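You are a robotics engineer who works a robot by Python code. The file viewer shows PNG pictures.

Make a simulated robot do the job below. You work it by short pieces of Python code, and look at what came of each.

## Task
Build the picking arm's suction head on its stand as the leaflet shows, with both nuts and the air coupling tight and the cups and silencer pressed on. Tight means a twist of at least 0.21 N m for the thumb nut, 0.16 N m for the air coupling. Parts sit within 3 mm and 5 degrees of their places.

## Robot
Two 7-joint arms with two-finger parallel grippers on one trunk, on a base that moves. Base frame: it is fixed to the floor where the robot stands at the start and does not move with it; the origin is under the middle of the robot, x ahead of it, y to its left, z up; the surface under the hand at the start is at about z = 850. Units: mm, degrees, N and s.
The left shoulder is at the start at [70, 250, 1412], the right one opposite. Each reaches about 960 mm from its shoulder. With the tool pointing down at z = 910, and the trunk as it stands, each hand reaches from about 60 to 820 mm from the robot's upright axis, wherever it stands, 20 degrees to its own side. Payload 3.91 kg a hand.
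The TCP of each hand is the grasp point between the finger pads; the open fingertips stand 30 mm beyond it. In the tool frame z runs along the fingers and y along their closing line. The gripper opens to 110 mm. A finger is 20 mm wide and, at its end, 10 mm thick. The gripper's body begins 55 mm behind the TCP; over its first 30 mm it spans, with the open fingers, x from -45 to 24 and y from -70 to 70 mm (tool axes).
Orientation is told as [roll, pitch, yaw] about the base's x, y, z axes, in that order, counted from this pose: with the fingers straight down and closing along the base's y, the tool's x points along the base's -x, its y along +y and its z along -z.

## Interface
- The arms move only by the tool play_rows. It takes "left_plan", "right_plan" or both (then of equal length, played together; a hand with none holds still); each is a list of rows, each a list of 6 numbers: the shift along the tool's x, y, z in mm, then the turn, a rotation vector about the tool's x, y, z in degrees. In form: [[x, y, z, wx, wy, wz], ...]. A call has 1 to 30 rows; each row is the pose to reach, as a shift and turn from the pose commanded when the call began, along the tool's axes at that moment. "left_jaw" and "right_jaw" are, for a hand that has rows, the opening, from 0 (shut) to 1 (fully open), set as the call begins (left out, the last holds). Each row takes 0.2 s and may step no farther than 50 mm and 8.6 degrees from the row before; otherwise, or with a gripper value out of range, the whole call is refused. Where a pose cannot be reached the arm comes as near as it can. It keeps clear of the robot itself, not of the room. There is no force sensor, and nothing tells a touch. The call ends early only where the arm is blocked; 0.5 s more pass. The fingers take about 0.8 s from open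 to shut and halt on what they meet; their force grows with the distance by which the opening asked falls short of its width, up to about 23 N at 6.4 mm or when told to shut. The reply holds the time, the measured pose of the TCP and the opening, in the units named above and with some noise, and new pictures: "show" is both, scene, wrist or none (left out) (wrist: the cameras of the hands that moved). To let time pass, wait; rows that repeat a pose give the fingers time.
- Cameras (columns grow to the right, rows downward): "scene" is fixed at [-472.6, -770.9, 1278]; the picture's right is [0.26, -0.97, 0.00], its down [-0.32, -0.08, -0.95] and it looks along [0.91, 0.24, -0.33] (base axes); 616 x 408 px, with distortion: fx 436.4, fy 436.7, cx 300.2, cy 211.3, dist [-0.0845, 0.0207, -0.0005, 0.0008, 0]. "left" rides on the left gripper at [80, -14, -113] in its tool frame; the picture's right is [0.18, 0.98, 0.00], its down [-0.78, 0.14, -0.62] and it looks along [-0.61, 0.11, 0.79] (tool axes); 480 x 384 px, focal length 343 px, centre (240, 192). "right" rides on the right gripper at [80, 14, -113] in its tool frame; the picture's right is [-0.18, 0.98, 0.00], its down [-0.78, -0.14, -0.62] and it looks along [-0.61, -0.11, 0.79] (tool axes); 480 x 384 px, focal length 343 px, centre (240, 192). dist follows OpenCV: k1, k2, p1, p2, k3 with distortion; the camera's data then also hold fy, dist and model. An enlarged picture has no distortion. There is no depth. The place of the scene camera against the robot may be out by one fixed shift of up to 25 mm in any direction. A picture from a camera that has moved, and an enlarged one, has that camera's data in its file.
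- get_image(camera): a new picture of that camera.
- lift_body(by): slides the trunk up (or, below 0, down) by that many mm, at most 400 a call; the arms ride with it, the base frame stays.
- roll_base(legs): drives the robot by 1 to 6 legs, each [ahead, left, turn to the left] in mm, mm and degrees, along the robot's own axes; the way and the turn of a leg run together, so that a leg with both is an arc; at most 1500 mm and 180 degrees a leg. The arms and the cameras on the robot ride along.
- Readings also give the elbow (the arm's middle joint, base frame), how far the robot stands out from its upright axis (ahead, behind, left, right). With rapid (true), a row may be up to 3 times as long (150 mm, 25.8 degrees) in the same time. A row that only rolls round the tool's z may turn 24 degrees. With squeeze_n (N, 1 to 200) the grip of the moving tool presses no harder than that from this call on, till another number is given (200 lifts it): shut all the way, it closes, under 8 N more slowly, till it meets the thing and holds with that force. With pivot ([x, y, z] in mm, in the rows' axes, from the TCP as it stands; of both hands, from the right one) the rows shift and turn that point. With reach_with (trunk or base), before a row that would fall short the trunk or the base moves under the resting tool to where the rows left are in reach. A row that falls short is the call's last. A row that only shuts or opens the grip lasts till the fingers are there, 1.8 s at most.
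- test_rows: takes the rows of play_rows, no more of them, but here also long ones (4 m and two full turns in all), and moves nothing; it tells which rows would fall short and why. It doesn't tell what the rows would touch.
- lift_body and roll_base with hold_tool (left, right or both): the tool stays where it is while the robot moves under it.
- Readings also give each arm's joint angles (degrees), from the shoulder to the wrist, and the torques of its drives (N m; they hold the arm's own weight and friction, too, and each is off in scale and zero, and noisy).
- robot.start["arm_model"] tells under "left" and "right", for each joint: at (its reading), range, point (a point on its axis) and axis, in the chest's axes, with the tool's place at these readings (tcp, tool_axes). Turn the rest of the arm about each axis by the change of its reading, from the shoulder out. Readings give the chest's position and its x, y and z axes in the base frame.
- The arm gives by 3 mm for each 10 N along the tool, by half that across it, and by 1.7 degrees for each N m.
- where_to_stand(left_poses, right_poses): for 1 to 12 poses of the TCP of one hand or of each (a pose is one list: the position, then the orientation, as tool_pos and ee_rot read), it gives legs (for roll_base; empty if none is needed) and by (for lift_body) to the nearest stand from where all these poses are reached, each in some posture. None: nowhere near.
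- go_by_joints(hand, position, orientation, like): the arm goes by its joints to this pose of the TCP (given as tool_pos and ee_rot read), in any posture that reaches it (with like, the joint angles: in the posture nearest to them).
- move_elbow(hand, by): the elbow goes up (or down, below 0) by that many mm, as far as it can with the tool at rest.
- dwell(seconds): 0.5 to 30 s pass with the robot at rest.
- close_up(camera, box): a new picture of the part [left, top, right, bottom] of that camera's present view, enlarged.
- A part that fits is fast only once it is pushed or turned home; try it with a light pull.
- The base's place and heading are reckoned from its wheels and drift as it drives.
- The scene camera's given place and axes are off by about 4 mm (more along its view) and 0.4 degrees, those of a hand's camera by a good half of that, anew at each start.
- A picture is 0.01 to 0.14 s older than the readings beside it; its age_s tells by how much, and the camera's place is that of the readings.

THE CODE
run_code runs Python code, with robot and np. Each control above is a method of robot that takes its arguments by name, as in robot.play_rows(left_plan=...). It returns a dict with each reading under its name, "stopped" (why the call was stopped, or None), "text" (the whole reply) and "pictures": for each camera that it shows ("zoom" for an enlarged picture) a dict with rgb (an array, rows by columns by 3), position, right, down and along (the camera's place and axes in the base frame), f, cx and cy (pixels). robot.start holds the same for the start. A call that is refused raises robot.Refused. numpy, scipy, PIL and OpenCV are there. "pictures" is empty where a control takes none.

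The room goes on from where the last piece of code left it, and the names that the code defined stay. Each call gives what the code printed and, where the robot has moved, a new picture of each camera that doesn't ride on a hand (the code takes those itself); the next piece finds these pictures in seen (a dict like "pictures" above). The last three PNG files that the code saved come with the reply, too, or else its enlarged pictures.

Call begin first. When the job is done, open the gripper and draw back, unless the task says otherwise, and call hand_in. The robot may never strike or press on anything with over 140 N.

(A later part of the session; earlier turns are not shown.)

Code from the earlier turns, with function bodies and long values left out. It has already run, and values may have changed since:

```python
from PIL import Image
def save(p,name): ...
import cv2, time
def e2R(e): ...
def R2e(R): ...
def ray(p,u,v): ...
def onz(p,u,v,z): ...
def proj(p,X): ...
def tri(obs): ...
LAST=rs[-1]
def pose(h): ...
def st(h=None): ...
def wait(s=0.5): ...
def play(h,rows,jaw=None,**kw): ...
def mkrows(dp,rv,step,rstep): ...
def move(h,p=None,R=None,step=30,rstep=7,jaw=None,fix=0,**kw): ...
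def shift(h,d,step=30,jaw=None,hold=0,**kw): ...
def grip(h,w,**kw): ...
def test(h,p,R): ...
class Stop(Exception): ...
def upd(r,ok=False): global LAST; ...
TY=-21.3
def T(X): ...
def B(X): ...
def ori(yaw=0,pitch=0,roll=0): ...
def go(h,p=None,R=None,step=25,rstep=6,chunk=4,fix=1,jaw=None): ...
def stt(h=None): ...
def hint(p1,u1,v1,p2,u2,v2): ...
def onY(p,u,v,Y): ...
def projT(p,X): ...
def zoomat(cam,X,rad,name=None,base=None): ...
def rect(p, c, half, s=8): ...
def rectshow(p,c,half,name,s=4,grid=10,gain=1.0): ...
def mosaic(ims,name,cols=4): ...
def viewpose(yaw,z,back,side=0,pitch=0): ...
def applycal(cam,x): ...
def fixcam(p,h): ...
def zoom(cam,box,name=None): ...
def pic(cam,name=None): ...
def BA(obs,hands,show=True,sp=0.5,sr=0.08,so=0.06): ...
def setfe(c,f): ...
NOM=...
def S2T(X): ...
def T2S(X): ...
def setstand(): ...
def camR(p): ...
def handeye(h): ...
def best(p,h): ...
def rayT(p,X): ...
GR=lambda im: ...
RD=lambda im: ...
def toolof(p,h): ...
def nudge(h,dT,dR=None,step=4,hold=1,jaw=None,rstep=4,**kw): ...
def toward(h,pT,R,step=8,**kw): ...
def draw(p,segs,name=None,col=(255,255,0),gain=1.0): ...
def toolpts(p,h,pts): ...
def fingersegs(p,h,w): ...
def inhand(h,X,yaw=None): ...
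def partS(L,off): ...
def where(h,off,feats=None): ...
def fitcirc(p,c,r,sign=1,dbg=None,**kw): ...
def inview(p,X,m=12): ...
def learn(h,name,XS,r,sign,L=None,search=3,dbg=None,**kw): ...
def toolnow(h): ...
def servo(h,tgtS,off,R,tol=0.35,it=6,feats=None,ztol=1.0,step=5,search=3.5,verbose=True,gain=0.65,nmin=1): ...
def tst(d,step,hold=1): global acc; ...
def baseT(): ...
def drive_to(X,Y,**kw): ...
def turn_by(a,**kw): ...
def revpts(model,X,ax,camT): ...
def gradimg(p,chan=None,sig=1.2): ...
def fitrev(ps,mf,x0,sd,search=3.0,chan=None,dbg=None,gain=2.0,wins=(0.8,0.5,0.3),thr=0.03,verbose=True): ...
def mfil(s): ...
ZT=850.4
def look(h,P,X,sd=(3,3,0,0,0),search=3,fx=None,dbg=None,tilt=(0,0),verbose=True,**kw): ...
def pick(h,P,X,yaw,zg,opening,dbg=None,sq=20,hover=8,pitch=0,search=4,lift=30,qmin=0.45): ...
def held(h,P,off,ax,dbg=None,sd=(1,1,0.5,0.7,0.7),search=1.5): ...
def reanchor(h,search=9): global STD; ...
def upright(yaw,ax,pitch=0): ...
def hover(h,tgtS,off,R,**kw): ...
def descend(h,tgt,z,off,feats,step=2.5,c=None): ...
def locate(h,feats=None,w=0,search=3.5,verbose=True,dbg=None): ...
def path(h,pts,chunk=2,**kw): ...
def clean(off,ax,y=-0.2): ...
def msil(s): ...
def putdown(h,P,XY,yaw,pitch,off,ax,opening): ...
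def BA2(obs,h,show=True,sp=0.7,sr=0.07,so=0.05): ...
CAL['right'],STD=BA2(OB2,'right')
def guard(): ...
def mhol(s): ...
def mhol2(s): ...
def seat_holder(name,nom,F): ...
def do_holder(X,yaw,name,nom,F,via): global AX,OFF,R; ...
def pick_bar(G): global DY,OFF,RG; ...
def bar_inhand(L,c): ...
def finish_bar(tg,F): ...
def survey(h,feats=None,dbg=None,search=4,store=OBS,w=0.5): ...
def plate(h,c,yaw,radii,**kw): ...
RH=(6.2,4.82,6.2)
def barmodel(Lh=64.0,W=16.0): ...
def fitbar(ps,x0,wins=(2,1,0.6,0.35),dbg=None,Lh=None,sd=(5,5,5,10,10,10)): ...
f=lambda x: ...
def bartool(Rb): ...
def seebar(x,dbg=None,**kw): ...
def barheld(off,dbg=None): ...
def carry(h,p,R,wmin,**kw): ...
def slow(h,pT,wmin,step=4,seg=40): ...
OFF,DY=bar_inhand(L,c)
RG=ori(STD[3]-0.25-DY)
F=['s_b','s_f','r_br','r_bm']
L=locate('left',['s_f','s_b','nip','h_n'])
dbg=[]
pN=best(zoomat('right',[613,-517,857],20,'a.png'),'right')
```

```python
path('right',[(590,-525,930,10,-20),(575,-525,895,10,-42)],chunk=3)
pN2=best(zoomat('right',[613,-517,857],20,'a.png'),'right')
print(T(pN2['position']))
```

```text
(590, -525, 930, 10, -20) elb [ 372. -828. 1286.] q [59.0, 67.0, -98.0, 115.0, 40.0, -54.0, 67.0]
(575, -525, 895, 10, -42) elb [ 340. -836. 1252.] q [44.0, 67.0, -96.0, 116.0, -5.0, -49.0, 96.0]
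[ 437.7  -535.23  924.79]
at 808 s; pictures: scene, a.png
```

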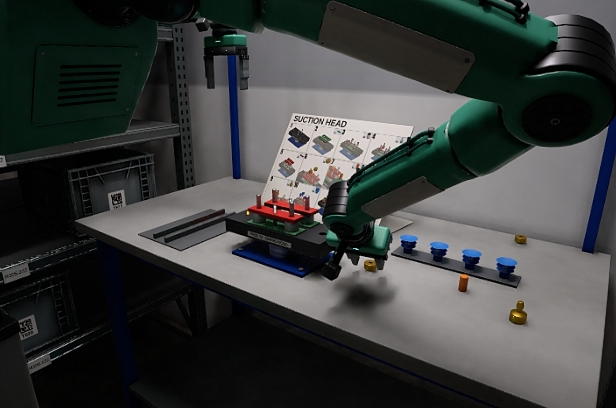

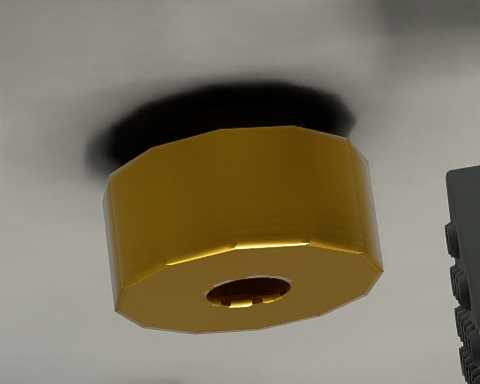

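```python
path('right',[(585,-545,930,0,-20),(600,-525,940,0,0)],chunk=3)
for a,b in (((263,112),(309,243)),((190,116),(237,247)),((260,58),(297,126)),((187,63),(221,129)),((233,238),(249,291)),((207,357),(195,334))):
    X,e=tri([(pN,*a),(pN2,*b)]); print(T(X),e)
im=np.clip(pN2['rgb'].astype(float)*6,0,255).astype(np.uint8); Image.fromarray(cv2.resize(im[60:200,80:400],None,fx=3,fy=3)).save('a.png')
print(T(onz(pN2,235,108,ZT)))
```

```text
(585, -545, 930, 0, -20) elb [ 359. -832. 1282.] q [57.0, 68.0, -96.0, 116.0, 38.0, -57.0, 76.0]
(600, -525, 940, 0, 0) elb [ 407. -802. 1285.] q [65.0, 62.0, -96.0, 106.0, 70.0, -67.0, 59.0]
[ 600.4  -512.51  867.34] [0.32, 0.32]
[ 599.6  -519.54  867.3 ] [0.34, 0.34]
[ 599.79 -512.34  855.6 ] [0.22, 0.22]
[ 599.1  -519.74  855.45] [0.28, 0.28]
[ 613.09 -517.59  867.37] [0.34, 0.34]
[ 626.21 -522.69  867.34] [0.49, 0.49]
[ 606.11 -517.68  850.4 ]
at 811 s; pictures: scene, a.png
```

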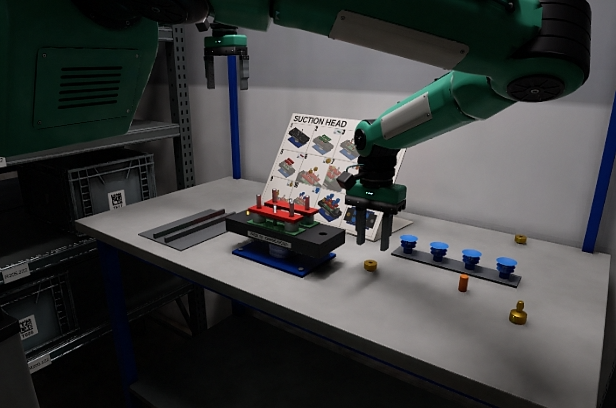

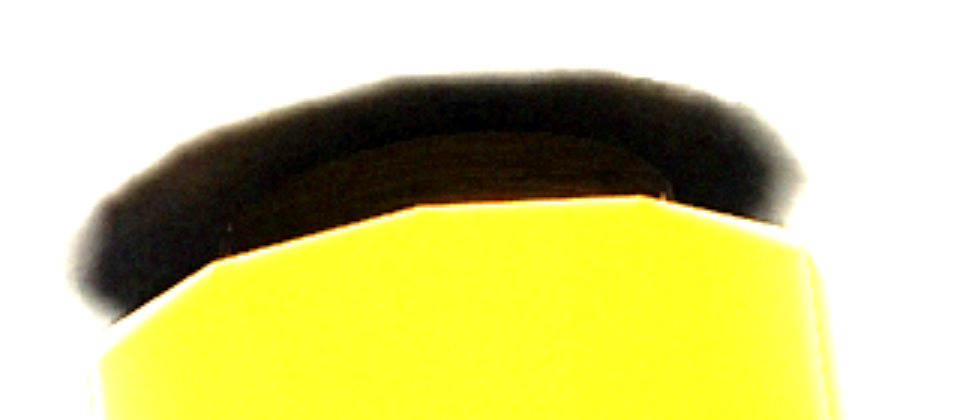

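```python
_revpts=revpts
def revpts(model,X,ax,camT):
    outs=[]; ax=np.array(ax,float)/np.linalg.norm(ax)
    for i,m in enumerate(model):
        if m[0]!='p': o=list(_revpts([m],X,ax,camT))
        else:
            _,Rr,z,ph,ks,pl=m; e1=np.array([1.,0,0])-ax[0]*ax; e1/=np.linalg.norm(e1); e2=np.cross(ax,e1); P=[];Tn=[];O=[]
            for k in ks:
                a0,a1=np.radians(ph+30*k),np.radians(ph+30*k+30); v0=np.cos(a0)*e1+np.sin(a0)*e2; v1=np.cos(a1)*e1+np.sin(a1)*e2
                for t in (0.12,0.3,0.5,0.7,0.88): P.append(X+z*ax+Rr*(v0*(1-t)+v1*t)); Tn.append((v1-v0)/np.linalg.norm(v1-v0)); O.append((v0+v1)/np.linalg.norm(v0+v1))
            o=[np.array(P),np.array(Tn),np.array(O),np.full(len(P),pl),None]
        o[4]=np.full(len(o[0]),i); outs.append(o)
    return tuple(np.concatenate([o[j] for o in outs]) for j in range(5))
YE=lambda im:np.clip(im[...,0]-im[...,2],0,255)
def nutfit(h,X,ph=None,fx=None,sd=(3,3,0,0,0),search=3,dbg=None,tilt=(0,0),verbose=True,z=None):
    fx=fx or (lambda p:best(p,h))
    z=z or fx(zoomat(h,np.array(X[:3])+[0,0,11],18+search))
    d=T(z['position'])-np.array(X[:3]); ca=np.degrees(np.arctan2(d[1],d[0])); res=[]
    for p0 in ([ph] if ph is not None else [0,7.5,15,22.5]):
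        rel=(p0+30*np.arange(12)+15-ca+180)%360-180
        near=[k for k in range(12) if abs(rel[k])<62]; far=[k for k in range(12) if abs(rel[k])>100]
        mf=lambda s:[('p',14.0,16.7,s[0],far,-1),('p',14.0,5.1,s[0],near,-1),('c',4.45,16.6,(-180,180),0)]
        dd=[]; x,q=fitrev(z,mf,list(X[:3])+list(tilt)+[p0],list(sd)+[10],search=search,dbg=dd,chan=YE,verbose=False,gain=1.3); res.append((q[:2].mean(),x,q,dd))
    _,x,q,dd=max(res,key=lambda r:r[0]); x[5]%=30
    if dbg is not None: dbg+=dd
    tp,tR=toolof(z,h)
    if verbose: print('nut',x,'q',q,'rel',x[:3]-tp)
    return x,q,tp,tR
def pick_nut(X,yaw0,dbg):
    h='right'
    x,q,tp,tR=nutfit(h,X,search=6,dbg=dbg)
    if q[:2].mean()<0.5: raise Stop('poor nut fit')
    yaw=x[5]+15; yaw+=30*np.round((yaw0-yaw)/30); R=ori(yaw)
    go(h,B(x[:3]+[0,0,56]),R,chunk=3,fix=0,jaw=38/110,step=15)
    x,q,tp,tR=nutfit(h,x,x[5]); nudge(h,x[:3]+[0,0,34.5]-tp,R@tR.T,step=5)
    for i in range(3):
        x,q,tp,tR=nutfit(h,x,x[5],search=2); e=x[:3]+[0,0,34.3]-tp
        if np.hypot(*e[:2])<0.6 and abs(e[2])<1: break
        nudge(h,e*0.7)
    grip(h,0,squeeze_n=200); wait(0.5); print('width',LAST['right_width'])
    x,q,tp,tR=nutfit(h,x,x[5],sd=(3,3,0.7,0,0),search=2,dbg=dbg); off=tR.T@B(x[:3]-tp)
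    nudge(h,[0,0,25],step=4)
    return nutheld(off,dbg)
def nutheld(off,dbg=None,h='right',verbose=True):
    tp,tR=toolnow(h); a=T(-tR[:,2]); t=np.degrees(np.arctan(a[:2]/a[2])); yaw=R2e(tR)[2]-TY
    x,q,tp,tR=nutfit(h,tp+T(tR@off),(yaw+15)%30,sd=(1,1,0.5,0.3,0.3),search=1.5,dbg=dbg,tilt=t,verbose=False)
    o=tR.T@B(x[:3]-tp)
    if verbose: print('nut held',o,'was',off,'phase err %.1f'%((x[5]-yaw)%30-15),'tilt',x[3:5]-t,'q',q)
    return o
dbg=[]; OFF=pick_nut([613.1,-517.6,ZT],0,dbg); mosaic(dbg,'a.png',3)
```

```text
nut [ 612.27 -517.    850.4     0.      0.      8.57] q [1.   1.   0.51] rel [ 12.64   7.93 -89.2 ]
nut [ 613.17 -517.24  850.4     0.      0.      8.4 ] q [1.   1.   0.81] rel [  1.45  -0.23 -57.31]
nut [ 612.35 -517.29  850.4     0.      0.      8.53] q [1.   0.9  0.85] rel [  0.56   0.78 -34.88]
nut [ 611.58 -517.33  850.4     0.      0.      8.42] q [0.93 0.95 0.86] rel [ -0.44   0.64 -34.56]
nut [ 611.58 -517.31  850.4     0.      0.      8.61] q [0.97 1.   0.83] rel [ -0.48   0.56 -34.61]
width 26.0
nut [ 612.68 -517.7   850.38    0.      0.      6.83] q [0.87 0.95 0.89] rel [  0.51   0.06 -34.78]
nut held [-0.64  0.26 34.87] was [-0.68  0.34 34.78] phase err -2.3 tilt [ 0.14 -0.14] q [0.87 0.85 0.89]
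at 818 s; pictures: scene, a.png
```

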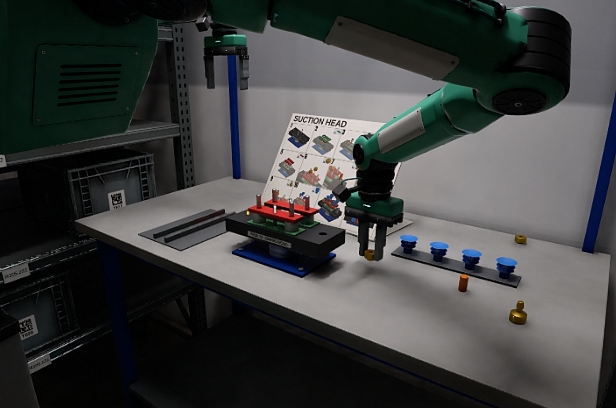

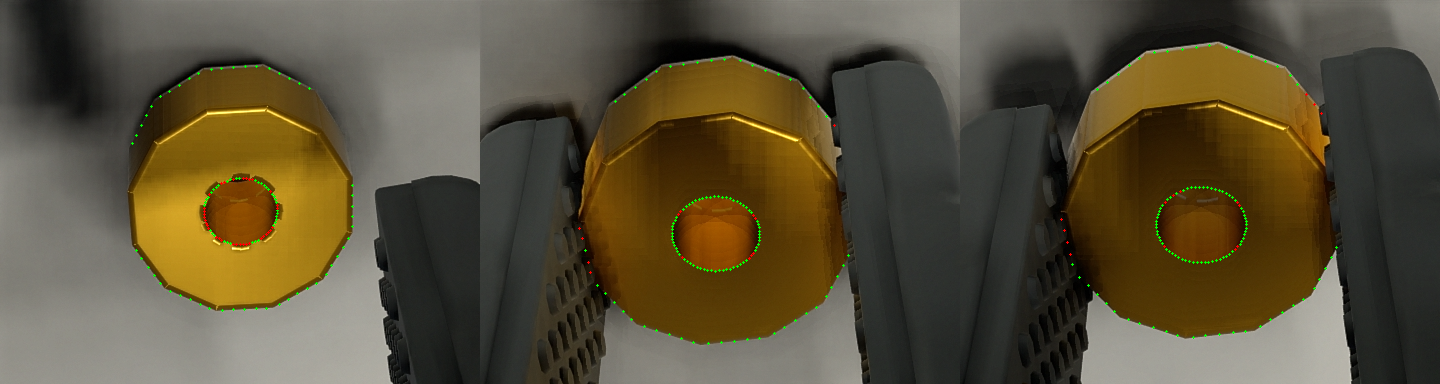

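```python
def spin(h,deg,dz=0,rate=12,off=None,jaw=None,hold=0,**kw):
    """turn about the vertical through the tool point off; deg>0 is clockwise from above; dz>0 goes down"""
    n=int(max(1,np.ceil(abs(deg)/rate))); r=None
    for a in range(0,n,28):
        m=min(28,n-a); rows=[[0,0,dz*(i+1)/n,0,0,deg*(i+1)/n] for i in range(m)]
        if a+m==n: rows+=[rows[-1]]*hold
        if off is not None: kw['pivot']=[float(v) for v in off]
        r=play(h,rows,jaw,**kw); jaw=None; guard()
    return r
slow('right',[612,-517,1042],24,step=8,seg=64); slow('right',S2T([27,0,112]),24,step=8,seg=64)
OFF=nutheld(OFF)
spin('right',-120,rate=8); spin('right',-125,rate=8); stt('right')
RN=ori(240); go('right',B(S2T([27,0,66]))-RN@OFF,RN,step=6,fix=0)
for k,X,y,r_ in (('r_fl',-26.24,45.5,6.25),('r_fm',-26.67,0.5,4.84),('r_fr',-27.1,-44.5,6.25)): NOM[k]=[X,y,33.3,r_,1]
setstand()
F=['s_f','h_n','nip','r_bl','r_br','r_fl','r_fm','r_fr']
dbg=[]; L=locate('right',F,dbg=dbg); print(partS(L,OFF),L['err']); mosaic(dbg,'b.png'); pic('right','a.png'); OFF=nutheld(OFF)
```

```text
nut held [-0.94  0.2  35.28] was [-0.64  0.26 34.87] phase err -1.8 tilt [ 0.04 -0.08] q [0.83 0.25 1.  ]
right T [ 588.36 -326.69 1039.4 ] [   0.1   -0.3 -121.2] w 26.0 q [86.8, 38.3, -107.6, 109.8, 80.5, -72.9, -155.5] elbT [ 520. -674. 1346.]
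loc right ['r_fl', 'r_fr'] maxerr 0.10 toolS [ 27.04   1.7  101.08] rot [  -0.39    0.12 -120.04] true-read [0.39 0.44 0.76]
[26.57  0.97 65.79] [0.07 0.1 ]
nut held [-0.85  0.15 35.1 ] was [-0.94  0.2  35.28] phase err -2.7 tilt [ 0.   -0.03] q [0.4  0.7  0.89]
at 836 s; pictures: scene, b.png, a.png
```

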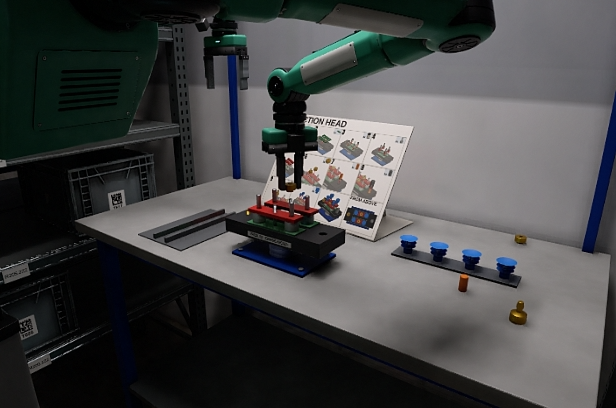

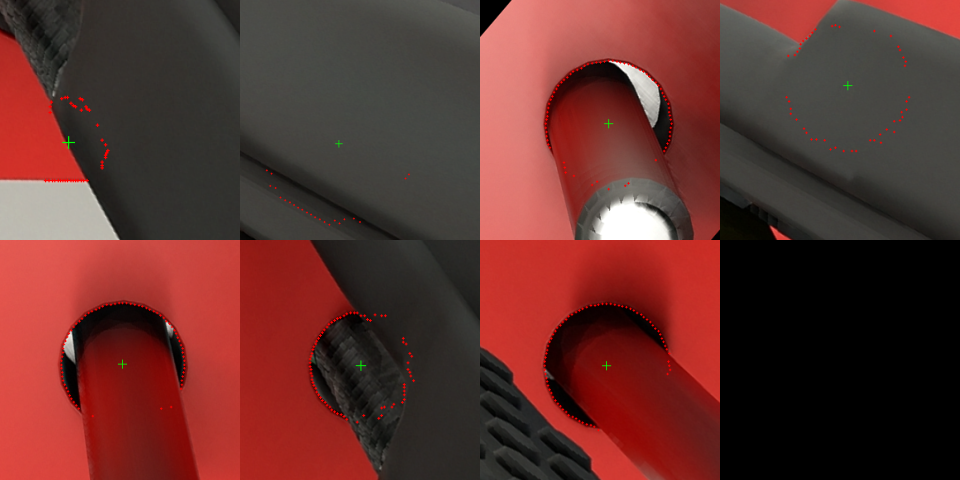

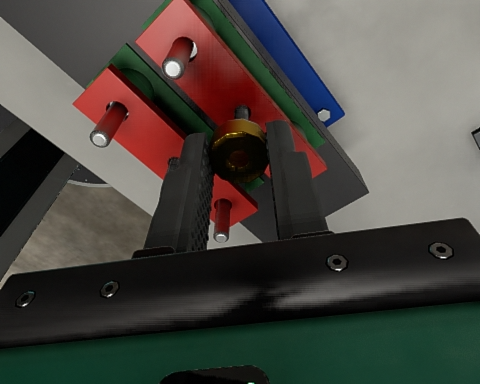

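```python
spin('right',60,rate=8); RN=ori(180+STD[3])
F=['s_f','h_n','nip']
OFF=nutheld(OFF)
L=servo('right',[27,0,52.5],OFF,RN,feats=F,tol=0.3,it=7,nmin=2,step=3)
pic('right','a.png'); zoom('scene',[255,170,325,217],'c.png');
def tq(h,n=4):
    v=np.array([wait(0.5)[h+'_joint torques'] for i in range(n)]); return v.mean(0)
print(tq('right'))
```

```text
nut held [-0.91  0.19 35.24] was [-0.85  0.15 35.1 ] phase err -2.6 tilt [-0.04  0.04] q [0.13 0.85 0.94]
 part [25.93  1.32 66.25] rot err [-0.2  -0.36 -0.06] ['s_f', 'h_n', 'nip'] maxerr 0.07
 part [27.25  0.37 52.43] rot err [-0.08  0.32 -0.2 ] ['s_f', 'h_n', 'nip'] maxerr 0.12
 part [26.21 -0.13 52.26] rot err [ 0.19 -0.16  0.34] ['s_f', 'h_n', 'nip'] maxerr 0.07
 part [26.87  0.09 52.67] rot err [-0.11  0.24 -0.19] ['s_f', 'h_n', 'nip'] maxerr 0.10
[21.43  0.92  9.88  1.64 -0.11 -0.02  0.04]
at 843 s; pictures: scene, a.png, c.png
```

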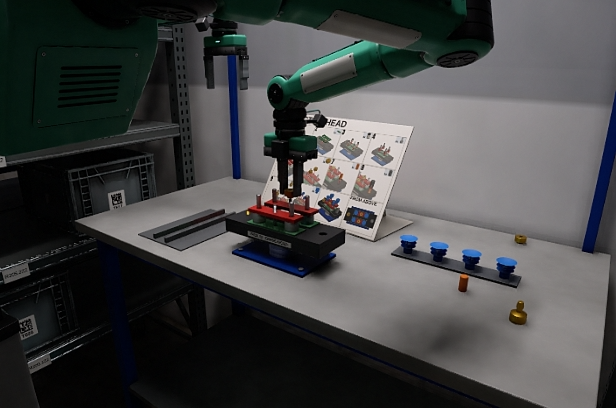

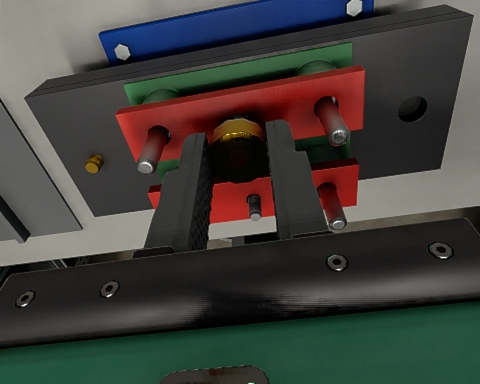

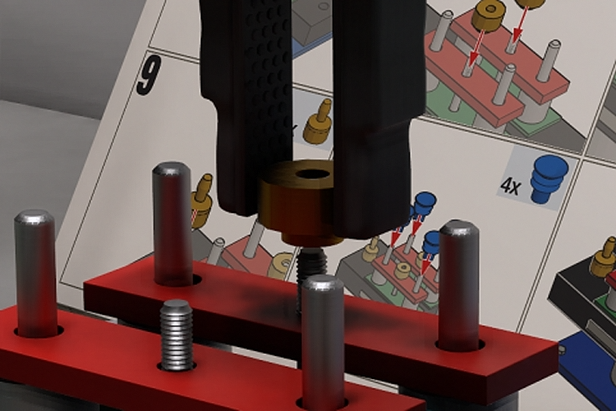

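```python
zc=L['c'][2]; c=L['c']
for i in range(9):
    e=(S2T([27,0,0])-S2T([c[0],c[1],0]))*0.4
    nudge('right',[e[0],e[1],-2],step=1); zc-=2
    L=locate('right',F,verbose=False); c=partS(L,OFF)
    print('cmd %.1f'%zc,c,'lag %.1f'%(c[2]-zc),LAST['right_joint torques'])
    if c[2]-zc>2.0: break
o2=nutheld(OFF); zoom('scene',[255,175,325,222],'c.png'); zoomat('right',S2T([27,0,52]),22,'a.png');
```

```text
cmd 50.7 [27.21 -0.69 51.46] lag 0.8 [21.39, 0.25, 9.74, 2.12, -0.11, -0.02, -0.02]
cmd 48.7 [27.15 -0.12 47.87] lag -0.8 [21.41, 1.66, 9.9, 1.34, -0.35, -0.05, 0.03]
cmd 46.7 [27.09 -0.16 46.78] lag 0.1 [21.54, 1.04, 9.65, 2.06, -0.16, 0.02, 0.04]
cmd 44.7 [27.16 -0.11 44.57] lag -0.1 [21.42, 2.09, 10.17, 1.76, -0.45, -0.06, 0.02]
cmd 42.7 [27.11 -0.11 43.22] lag 0.6 [21.74, 1.61, 9.72, 0.09, -0.68, -0.12, 0.0]
cmd 40.7 [26.91 -0.36 40.82] lag 0.1 [21.22, 1.34, 9.73, 1.59, -0.23, -0.05, 0.08]
cmd 38.7 [26.53 -0.   38.68] lag 0.0 [22.12, 1.95, 10.13, 0.3, -0.59, -0.26, -0.03]
cmd 36.7 [26.53  0.02 38.68] lag 2.0 [20.9, 1.4, 8.46, 0.06, -0.75, 0.08, 0.03]
nut held [-0.72  0.26 35.03] was [-0.91  0.19 35.24] phase err -2.6 tilt [-0.13  0.08] q [0.8  0.35 0.85]
at 851 s; pictures: scene, c.png, a.png
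```

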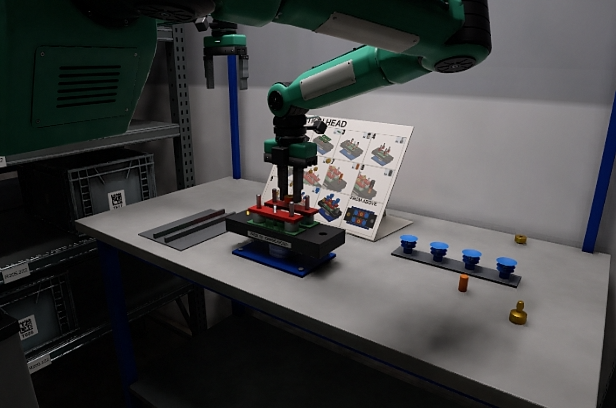

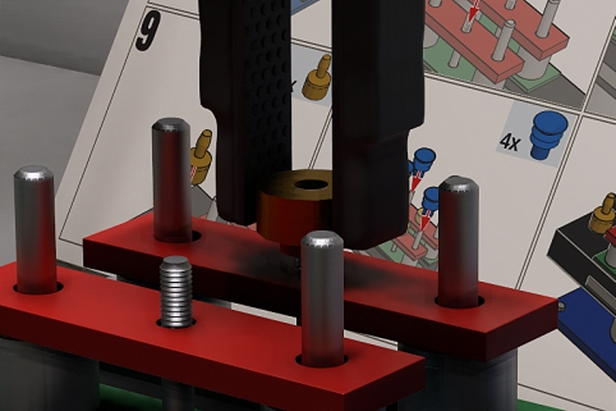

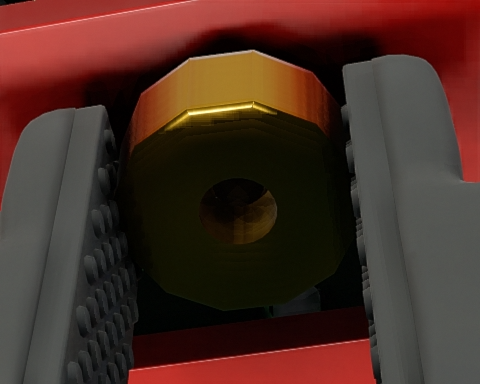

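```python
OFF=(OFF+o2)/2
for i in range(4):
    spin('right',45,dz=0.15,rate=6,off=OFF); zc-=0.15
    print(LAST['right_ee_rot'],LAST['right_tool_pos'][2],LAST['right_joint torques'])
L=locate('right',['s_f','h_n','nip']); c=partS(L,OFF); print('cmd',zc,c)
dbg=[]; o2=nutheld(OFF,dbg); mosaic(dbg,'a.png'); zoom('scene',[255,175,325,222],'c.png');
```

```text
[-0.1, -0.2, 113.6] 1002.0 [19.82, 2.59, 8.79, -0.92, -0.9, 0.03, 0.02]
[0.1, -0.1, 68.7] 1001.8 [19.77, 3.1, 8.79, -0.45, -1.03, -0.13, -0.1]
[0.1, -0.2, 23.6] 1001.7 [18.74, 3.16, 8.39, 1.38, -0.45, -0.33, 0.1]
[0.2, 0.0, -21.5] 1001.6 [18.59, 3.62, 8.31, 1.67, -0.39, -0.3, 0.05]
loc right ['s_f', 'h_n', 'nip'] maxerr 0.01 toolS [26.53 -0.38 73.2 ] rot [ 0.12 -0.05  0.1 ] true-read [ 0.39 -0.48 -0.01]
cmd 36.06544462236573 [27.38 -0.08 38.07]
nut held [-0.82  0.24 35.16] was [-0.82  0.22 35.14] phase err -2.0 tilt [ 0.23 -0.04] q [0.83 0.05 0.92]
at 859 s; pictures: scene, a.png, c.png
```

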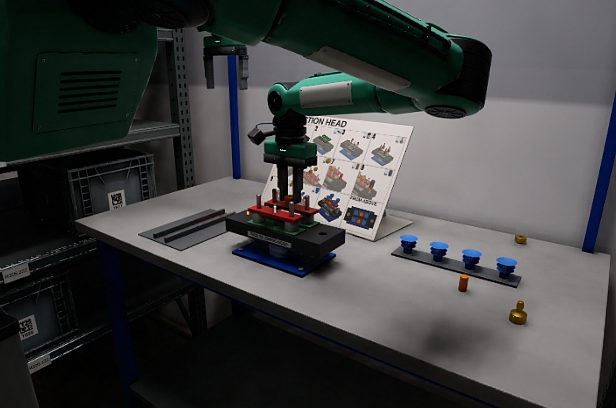

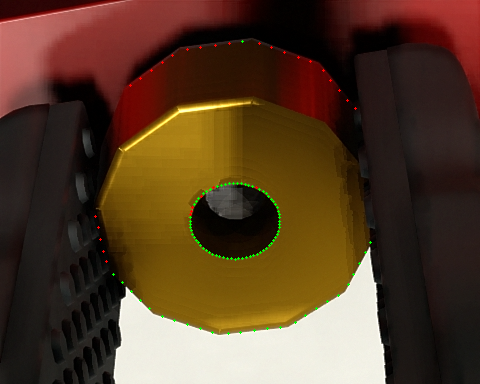

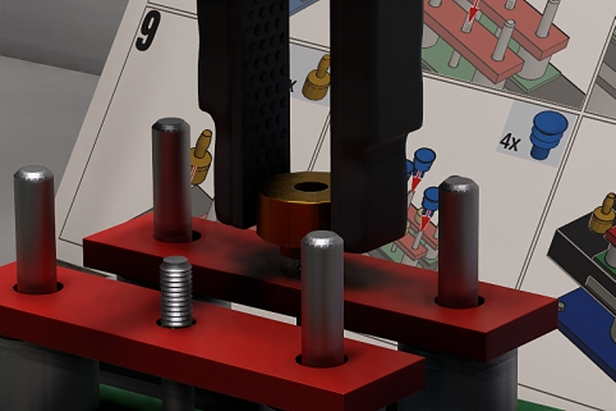

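```python
PITCH=1.25
def yawof(h): return (LAST[h+'_ee_rot'][2]-TY)
spin('right',60,dz=0.2,rate=8,off=OFF); nudge('right',[0,0,1.8],step=1)
def nutz(XY,F,zg,dbg=None):
    """with open fingers or shut: nut height from its own picture, axis taken as the stud's"""
    L=locate('right',F,verbose=False)
    x,q,_,_=nutfit('right',S2T(XY+[zg]),fx=L['fix'],sd=(0.15,0.15,3,0,0),search=0,dbg=dbg,verbose=False)
    return L,T2S(x[:3]),x[5],q
def rewind(XY,zf,F,opening=34,start=240):
    grip('right',opening)
    y=yawof('right'); y=y if y<100 else y-360
    spin('right',-(180-y),rate=16)
    L=servo('right',XY+[zf],np.array([0,0.2,35.]),ori(180+STD[3]),feats=F,tol=0.5,it=3,nmin=2,step=2,verbose=False); print(' centred',L['c'])
    spin('right',-(start-180),rate=12)
    grip('right',0,squeeze_n=200); wait(0.5); print(' width',LAST['right_width'],'yaw',yawof('right'),'q7',LAST['right_joint angles'][6])
def stroke(deg,piece=60,rate=10,lim=0.2):
    out=[]
    for i in range(int(round(deg/piece))):
        spin('right',piece,dz=PITCH*piece/360,rate=rate); t=LAST['right_joint torques'][6]; out.append((round(yawof('right'),1),t,LAST['right_width']))
        if abs(t)>lim: break
    print(' stroke',out)
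zf=37.85
for k in range(2):
    rewind([27,0],zf,F)
    stroke(240); zf-=PITCH*240/360
    dbg=[]; L,c,ph,q=nutz([27,0],F,zf,dbg); print('nut at',c,'expected',zf,'ph',ph,q,'tool',T2S(L['pT']))
    stroke(60); zf=c[2]-PITCH*60/360
mosaic(dbg,'a.png'); zoom('scene',[255,175,325,222],'c.png');
```

```text
centred [27.  -0.4 38. ]
 width 26.8 yaw -120.2 q7 -156.5
 stroke [(179.7, 0.0, 26.8), (119.4, 0.01, 26.8), (59.7, 0.05, 25.8), (-0.5, 0.06, 25.8)]
nut at [26.99 -0.02 37.62] expected 37.016666666666666 ph 22.347581022527216 [0.83 0.7  0.62] tool [26.1  -0.26 71.82]
 stroke [(-60.4, 0.05, 25.8)]
 centred [27.18 -0.04 36.72]
 width 27.1 yaw -120.39999999999999 q7 -156.6
 stroke [(179.5, 0.03, 27.1), (119.3, -0.03, 27.1), (59.4, 0.06, 27.1), (-0.7, 0.03, 27.1)]
nut at [26.99 -0.01 36.6 ] expected 36.57870128384964 ph 22.89728892889352 [0.9  0.65 0.57] tool [26.67 -0.29 70.72]
 stroke [(-60.7, 0.02, 27.1)]
at 892 s; pictures: scene, a.png, c.png
```

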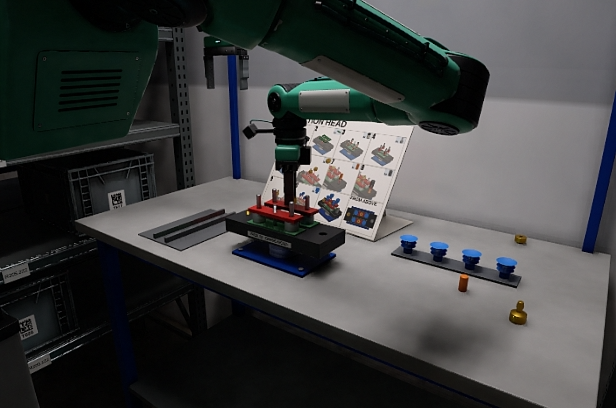

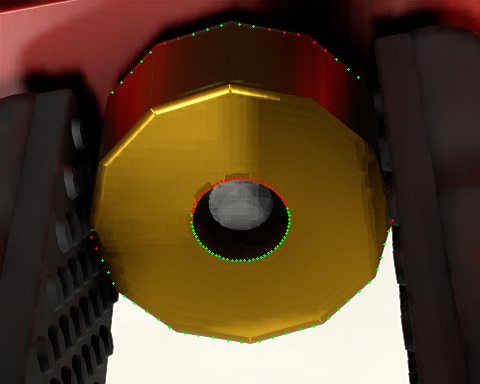

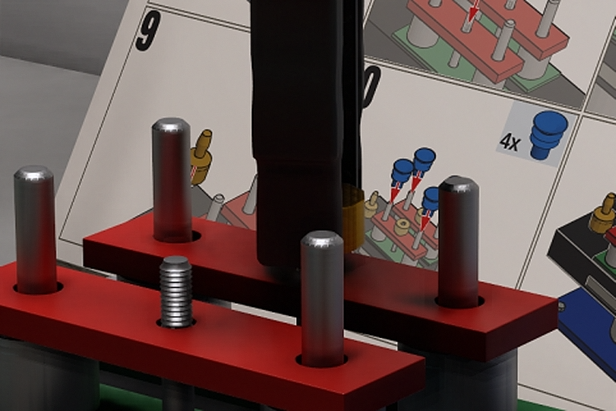

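```python
def stroke(deg,piece=60,rate=10,lim=0.17):
    out=[]; hit=False
    for i in range(int(round(deg/piece))):
        spin('right',piece,dz=PITCH*piece/360,rate=rate); t=LAST['right_joint torques'][6]; out.append((round(yawof('right'),1),t,LAST['right_width']))
        if abs(t)>lim: hit=True; break
    print(' stroke',out); return hit
for k in range(2):
    rewind([27,0],zf,F)
    if stroke(240,piece=60 if k==0 else 30): break
    zf-=PITCH*240/360
    dbg=[]; L,c,ph,q=nutz([27,0],F,zf,dbg); print('nut at',c,'expected',zf,'ph',ph,q,'tool',T2S(L['pT']))
    if stroke(60,piece=30): break
    zf=c[2]-PITCH*60/360
mosaic(dbg,'a.png'); zoom('scene',[255,175,325,222],'c.png');
```

```text
centred [27.44  0.15 36.3 ]
 width 27.1 yaw -120.3 q7 -156.8
 stroke [(179.8, 0.11, 27.1), (119.8, -0.02, 27.1), (59.5, 0.01, 27.1), (-0.4, 0.0, 27.1)]
nut at [26.97 -0.   35.55] expected 35.55984445564543 ph 21.2601802276896 [0.87 0.8  0.57] tool [27.13 -0.41 70.63]
 stroke [(-30.4, -0.02, 27.1), (-60.3, 0.02, 27.1)]
 centred [27.06 -0.05 35.02]
 width 26.1 yaw -120.00000000000001 q7 -156.5
 stroke [(-150.4, 0.12, 26.1), (179.6, 0.09, 26.1), (149.6, 0.07, 26.1), (119.4, 0.08, 26.1), (89.4, 0.05, 26.1), (59.5, 0.11, 26.1), (29.4, 0.06, 26.1), (-0.6, 0.08, 26.1)]
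nut at [26.96 -0.01 34.53] expected 34.50970972334683 ph 21.64105610720625 [0.83 0.8  0.58] tool [27.6  -0.35 69.75]
 stroke [(-30.4, 0.07, 26.1), (-60.4, 0.06, 26.1)]
at 926 s; pictures: scene, a.png, c.png
```

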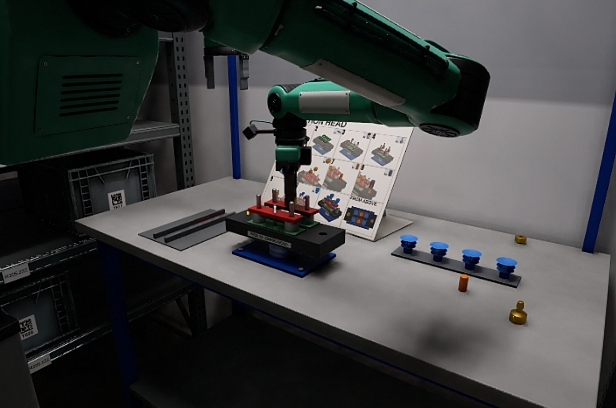

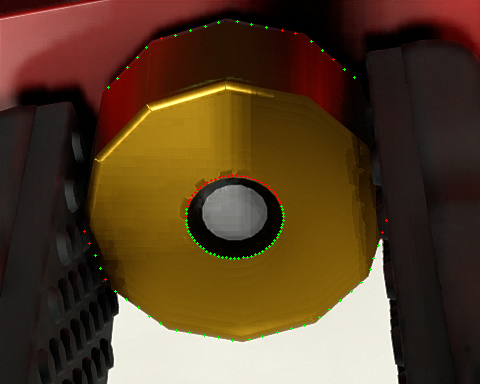

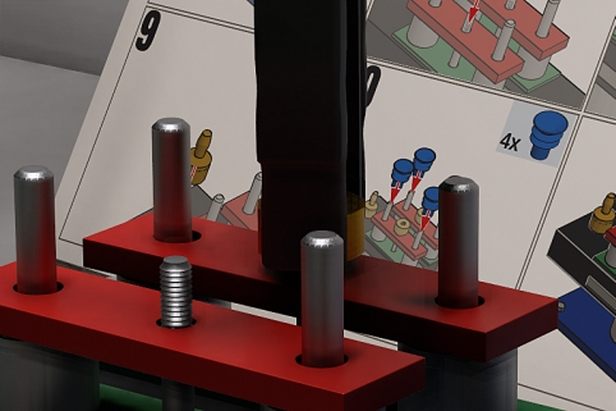

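```python
def tighten(maxdeg,piece=10,lim=0.2,pitch=None):
    out=[]; hit=False
    for i in range(int(round(maxdeg/piece))):
        spin('right',piece,dz=(pitch or PITCH)*piece/360,rate=5); t=LAST['right_joint torques'][6]
        if t>lim-0.04 or t<-0.1: t=round((t+3*tq('right',3)[6])/4,3)
        out.append((round(yawof('right'),1),float(t),LAST['right_width']))
        if abs(t)>lim: hit=True; break
    print(' tighten',out); return hit
rewind([27,0],zf,F); print('rest',tq('right',6))
hit=tighten(300); print(hit)
```

```text
centred [27.09 -0.13 33.99]
 width 27.0 yaw -120.50000000000001 q7 -155.9
rest [20.86  0.87  8.72  2.05  0.15 -0.41  0.03]
 tighten [(-130.7, 0.05, 26.7), (-140.3, 0.14, 26.0), (-150.3, 0.115, 26.0), (199.6, 0.13, 26.0), (189.4, 0.155, 26.0), (180.0, 0.15, 26.0), (169.6, 0.15, 26.0), (159.7, 0.138, 26.0), (149.6, 0.175, 26.0), (139.6, 0.188, 26.0), (129.7, 0.185, 26.0), (119.7, 0.205, 26.0)]
True
at 958 s; pictures: scene, 2826_zoom.png, 2829_zoom.png, 2830_zoom.png
```

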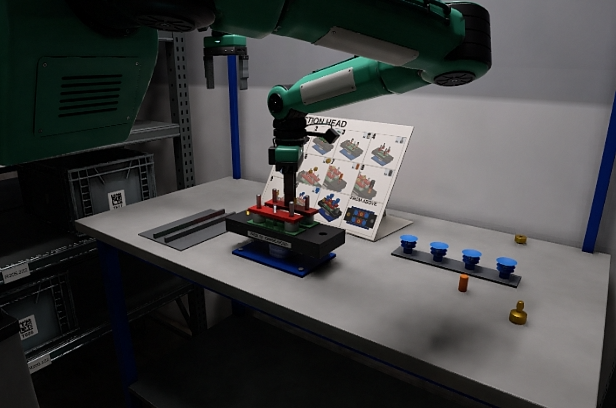

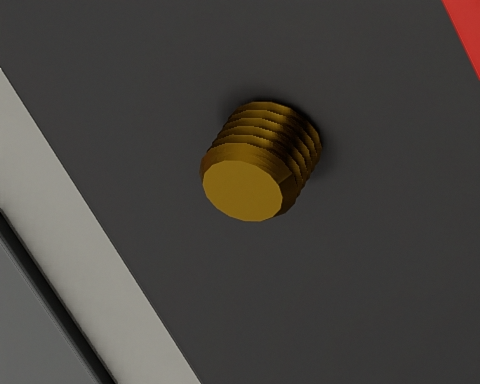

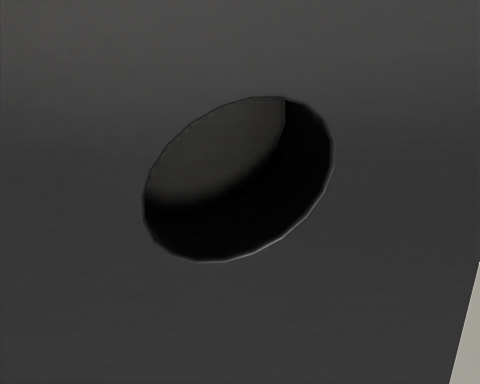

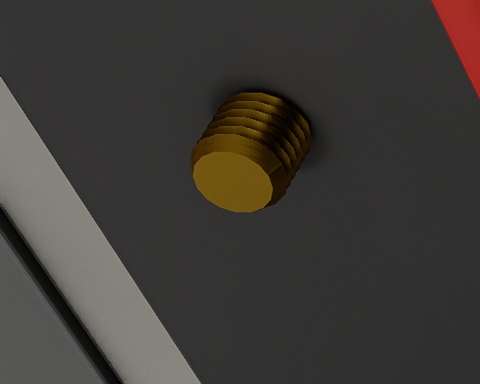

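```python
def tighten(maxdeg,piece=10,lim=0.2,pitch=None,nav=3):
    out=[]; hit=False
    for i in range(int(round(maxdeg/piece))):
        spin('right',piece,dz=(pitch or PITCH)*piece/360,rate=5); t=LAST['right_joint torques'][6]
        if t>0.12 or t<-0.1: t=round((t+nav*tq('right',nav)[6])/(nav+1),3)
        out.append((round(yawof('right'),1),float(t),LAST['right_width']))
        if abs(t)>lim: hit=True; break
    print(' tighten',out); return hit
def phase():
    tp,tR=toolnow('right'); yaw=R2e(tR)[2]-TY
    x,q,_,_=nutfit('right',tp+T(tR@np.array([0,0.2,35.])),sd=(1,1,1,0,0),search=2,verbose=False); print(' nut phase in hand %.1f'%((x[5]-yaw)%30),q)
phase(); hit=tighten(60,lim=0.35); phase()
if not hit: hit=tighten(60,lim=0.35); phase()
if not hit: hit=tighten(60,lim=0.35); phase()
print(hit); zoom('scene',[255,175,325,222],'c.png');
```

```text
nut phase in hand 20.2 [0.28 0.25 0.74]
 tighten [(109.8, 0.14, 26.0), (99.6, 0.215, 26.0), (89.6, 0.172, 26.0), (79.7, 0.233, 26.0), (69.7, 0.238, 26.0), (59.7, 0.26, 26.4)]
 nut phase in hand 11.7 [0.5  0.5  0.57]
 tighten [(49.5, 0.148, 27.1), (39.7, 0.1, 27.1), (29.7, 0.172, 26.0), (19.7, 0.228, 26.4), (9.8, 0.128, 26.9), (-0.6, 0.05, 26.8)]
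 nut phase in hand 9.3 [0.96 0.95 0.53]
 tighten [(-10.0, 0.23, 25.9), (-20.4, 0.195, 26.7), (-30.4, 0.178, 27.1), (-40.5, 0.02, 27.0), (-50.1, 0.23, 26.0), (-60.4, 0.215, 26.9)]
 nut phase in hand 7.5 [0.04 0.55 0.61]
False
at 993 s; pictures: scene, c.png
```

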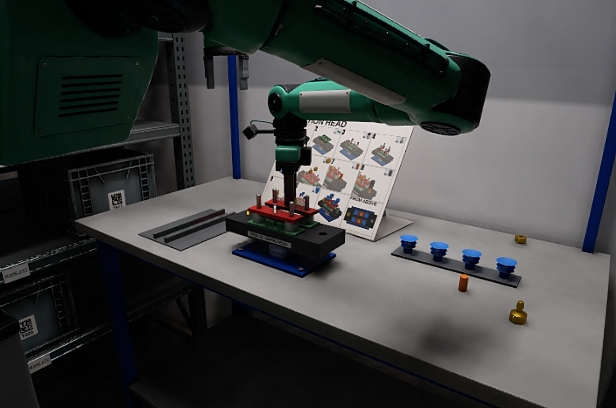

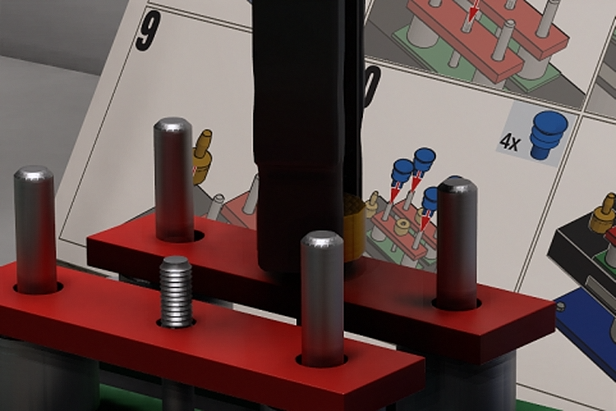

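```python
grip('right',34)
spin('right',-80,rate=10); a=tq('right',12)[6]
spin('right',20,rate=5); b=tq('right',12)[6]; print('free: after ccw',a,'after cw',b)
F0=['s_f','h_n','nip']
L=servo('right',[27,0,33.6],np.array([0,0.2,34.7]),pose('right')[1],feats=F0,tol=0.4,it=4,nmin=2,step=2)
dbg=[]; L,c,ph,q=nutz([27,0],F0,33.6,dbg); print('nut',c,'ph',ph,q,'yaw',R2e(L['R'])[2]-TY); mosaic(dbg,'a.png')
for X in (-27,27):
    G=plate('right',S2T([X,0,33.6]),STD[3],RH,fx=L['fix'],search=2.5) if X<0 else None
pic('right','b.png');
```

```text
free: after ccw 0.049999999999999996 after cw 0.04416666666666667
 part [26.67 -0.01 34.23] rot err [-0.01 -0.09 -0.06] ['s_f', 'h_n', 'nip'] maxerr 0.01
nut [26.96  0.02 33.95] ph 4.9325311812000825 [0.92 0.85 0.56] yaw -0.2396213461616412
plate [ 534.28 -324.89  962.31   -0.76] n [-45, 0] res 0.00 r [6.24 4.84] q [0.68 0.69]
at 1010 s; pictures: scene, a.png, b.png
```

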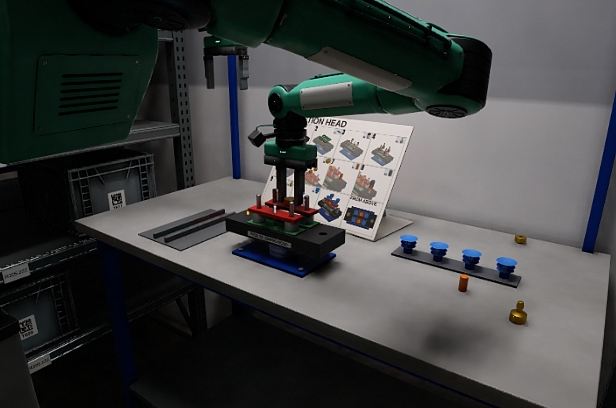

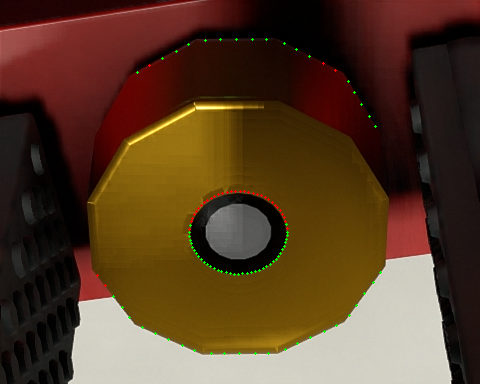

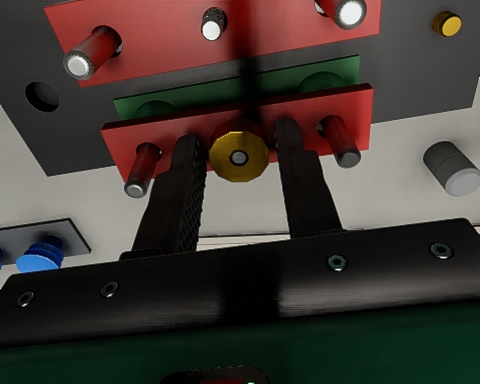

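```python
TZ=0.047
def probe(XY,zf,ph,F):
    L=locate('right',F,verbose=False)
    x,q,_,_=nutfit('right',S2T(XY+[zf]),ph,fx=L['fix'],sd=(0.15,0.15,1,0,0),search=0,verbose=False)
    return R2e(L['R'])[2]-TY,x[5],q
spin('right',-26,rate=8); spin('right',5,rate=3)
y0,ph,q=probe([27,0],33.9,4.9,F0); print('open',y0,ph)
grip('right',0,squeeze_n=200); wait(0.5); yc=y0
for i in range(12):
    t0=LAST['right_joint torques'][6]; y,ph,q=probe([27,0],33.9,ph,F0)
    ts=[wait(0.5)['right_joint torques'][6] for k in range(4)]; y2,ph2,_=probe([27,0],33.9,ph,F0)
    print('cmd %.2f give %.2f %.2f nut %.1f %.1f T %.2f %.3f w %.1f'%(yc,y-yc,y2-yc,ph,ph2,t0-TZ,np.mean(ts)-TZ,LAST['right_width']))
    spin('right',1.5,rate=2); yc-=1.5
```

```text
open 20.635974981995936 4.8694905599205685
cmd 20.64 give 0.04 0.06 nut 5.0 5.3 T 0.00 0.008 w 26.2
cmd 19.14 give 0.69 -0.03 nut 4.8 4.3 T 0.36 0.146 w 26.3
cmd 17.64 give 0.57 0.18 nut 3.8 3.5 T 0.32 0.180 w 26.6
cmd 16.14 give 0.54 0.10 nut 2.9 2.6 T 0.31 0.151 w 26.7
cmd 14.64 give 0.78 0.34 nut 2.5 1.7 T 0.29 0.105 w 26.7
cmd 13.14 give 0.69 0.43 nut 2.1 1.7 T 0.25 0.298 w 26.8
cmd 11.64 give 0.35 0.32 nut 1.9 1.8 T 0.16 0.218 w 26.9
cmd 10.14 give 0.42 0.15 nut 1.7 1.9 T 0.24 0.206 w 26.8
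cmd 8.64 give 0.53 0.51 nut 1.6 1.8 T 0.20 0.196 w 26.8
cmd 7.14 give 0.41 0.29 nut 1.7 1.9 T 0.26 0.196 w 27.1
cmd 5.64 give 0.16 0.05 nut 2.0 2.5 T 0.08 0.075 w 27.2
cmd 4.14 give 0.40 0.30 nut 2.1 2.1 T 0.16 0.131 w 27.2
at 1043 s; pictures: scene, 3205_zoom.png, 3206_zoom.png, 3208_zoom.png
```

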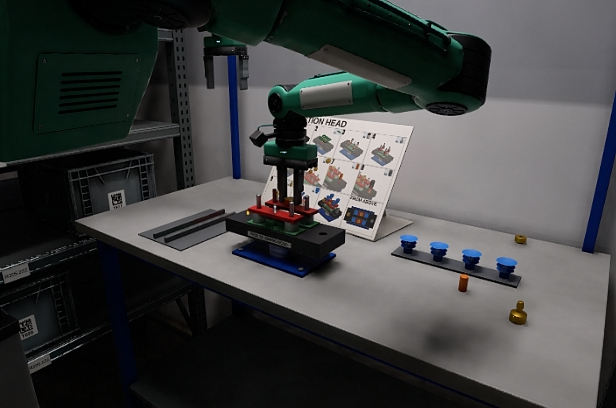

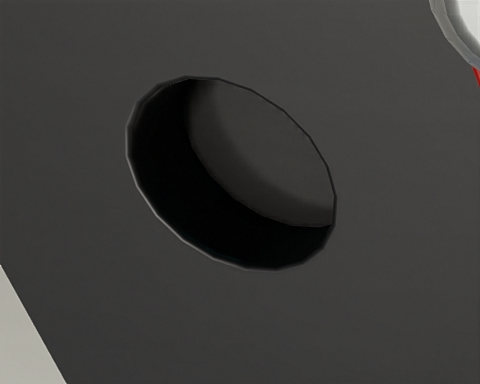

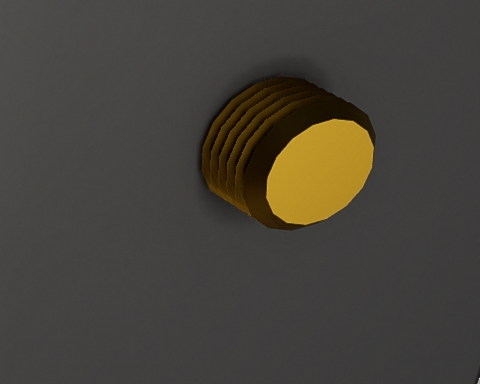

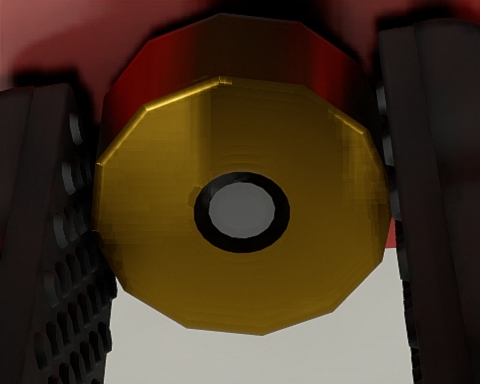

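```python
def snug(XY,zf,ph,F,n=4,yaw0=15,tw=7):
    for k in range(n):
        grip('right',34)
        y,ph,q=probe(XY,zf,ph,F)
        yt=ph+15; yt+=30*np.round((yaw0-yt)/30)
        spin('right',y-yt-6,rate=8); spin('right',5,rate=3)
        grip('right',0,squeeze_n=200); wait(0.5)
        y0,ph0,q=probe(XY,zf,ph,F)
        spin('right',tw,rate=3.5); t=LAST['right_joint torques'][6]-TZ
        y,ph,q=probe(XY,zf,ph0,F)
        print('twist T %.2f give %.2f nut advanced %.1f w %.1f'%(t,y-(y0-tw),(ph0-ph+15)%30-15,LAST['right_width']),q)
    return ph
ph=snug([27,0],33.9,ph,F0,n=5)
```

```text
twist T 0.19 give 1.09 nut advanced 0.4 w 26.8 [0.8  0.6  0.56]
twist T 0.27 give 0.88 nut advanced 0.3 w 26.8 [0.77 0.65 0.56]
twist T 0.20 give 0.51 nut advanced 0.6 w 26.8 [0.83 0.6  0.57]
twist T 0.25 give 0.45 nut advanced 0.3 w 26.8 [0.8  0.65 0.6 ]
twist T 0.29 give 0.46 nut advanced 0.4 w 26.5 [0.8  0.8  0.57]
at 1063 s; pictures: scene, 3327_zoom.png, 3328_zoom.png, 3330_zoom.png
```

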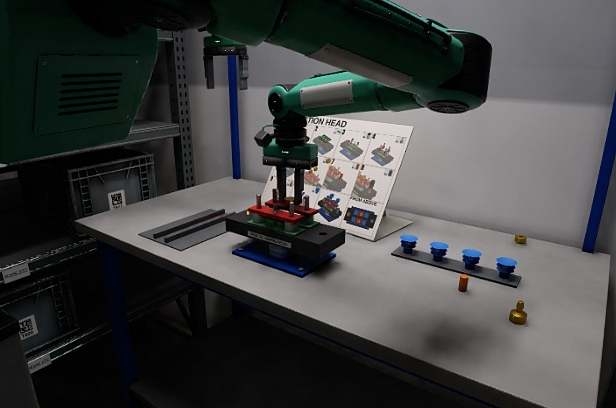

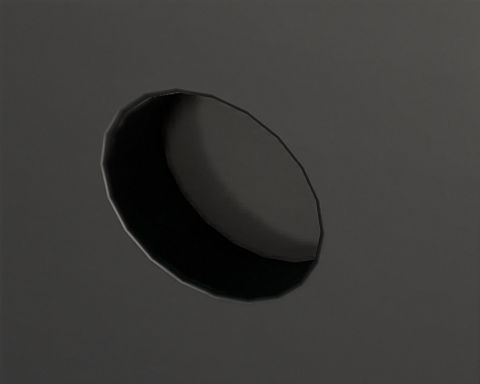

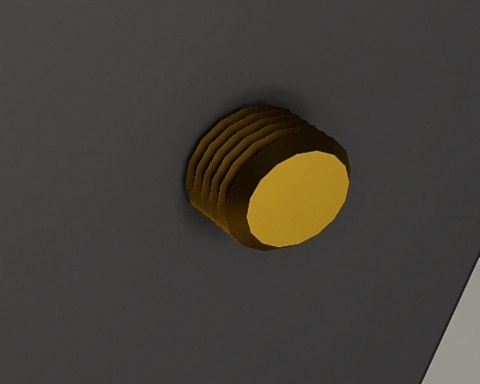

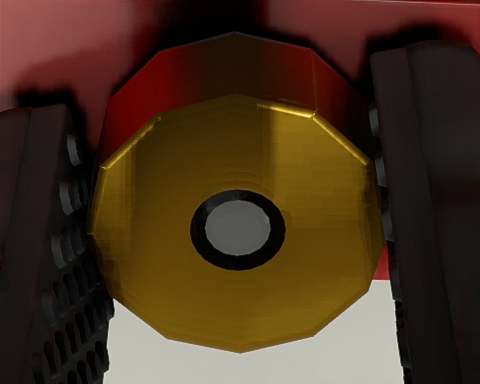

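```python
grip('right',36); nudge('right',[0,0,60],step=8)
path('right',[(620,-480,1080,0),(720,-640,1060,-10,-10),(800,-700,1020,-10,-25)],chunk=3,jaw=0.6)
p=best(pic('right','a.png'),'right')
rectshow(p,[940,-770,ZT],(110,170),'b.png',s=3,grid=20,gain=1.5)
```

```text
(620, -480, 1080, 0) elb [ 425. -792. 1313.] q [75.0, 60.0, -86.0, 112.0, 79.0, -84.0, 62.0]
(720, -640, 1060, -10, -10) elb [ 376. -837. 1318.] q [74.0, 69.0, -86.0, 95.0, 76.0, -73.0, 48.0]
(800, -700, 1020, -10, -25) elb [ 386. -821. 1302.] q [70.0, 66.0, -87.0, 82.0, 66.0, -54.0, 44.0]
at 1074 s; pictures: scene, a.png, b.png
```

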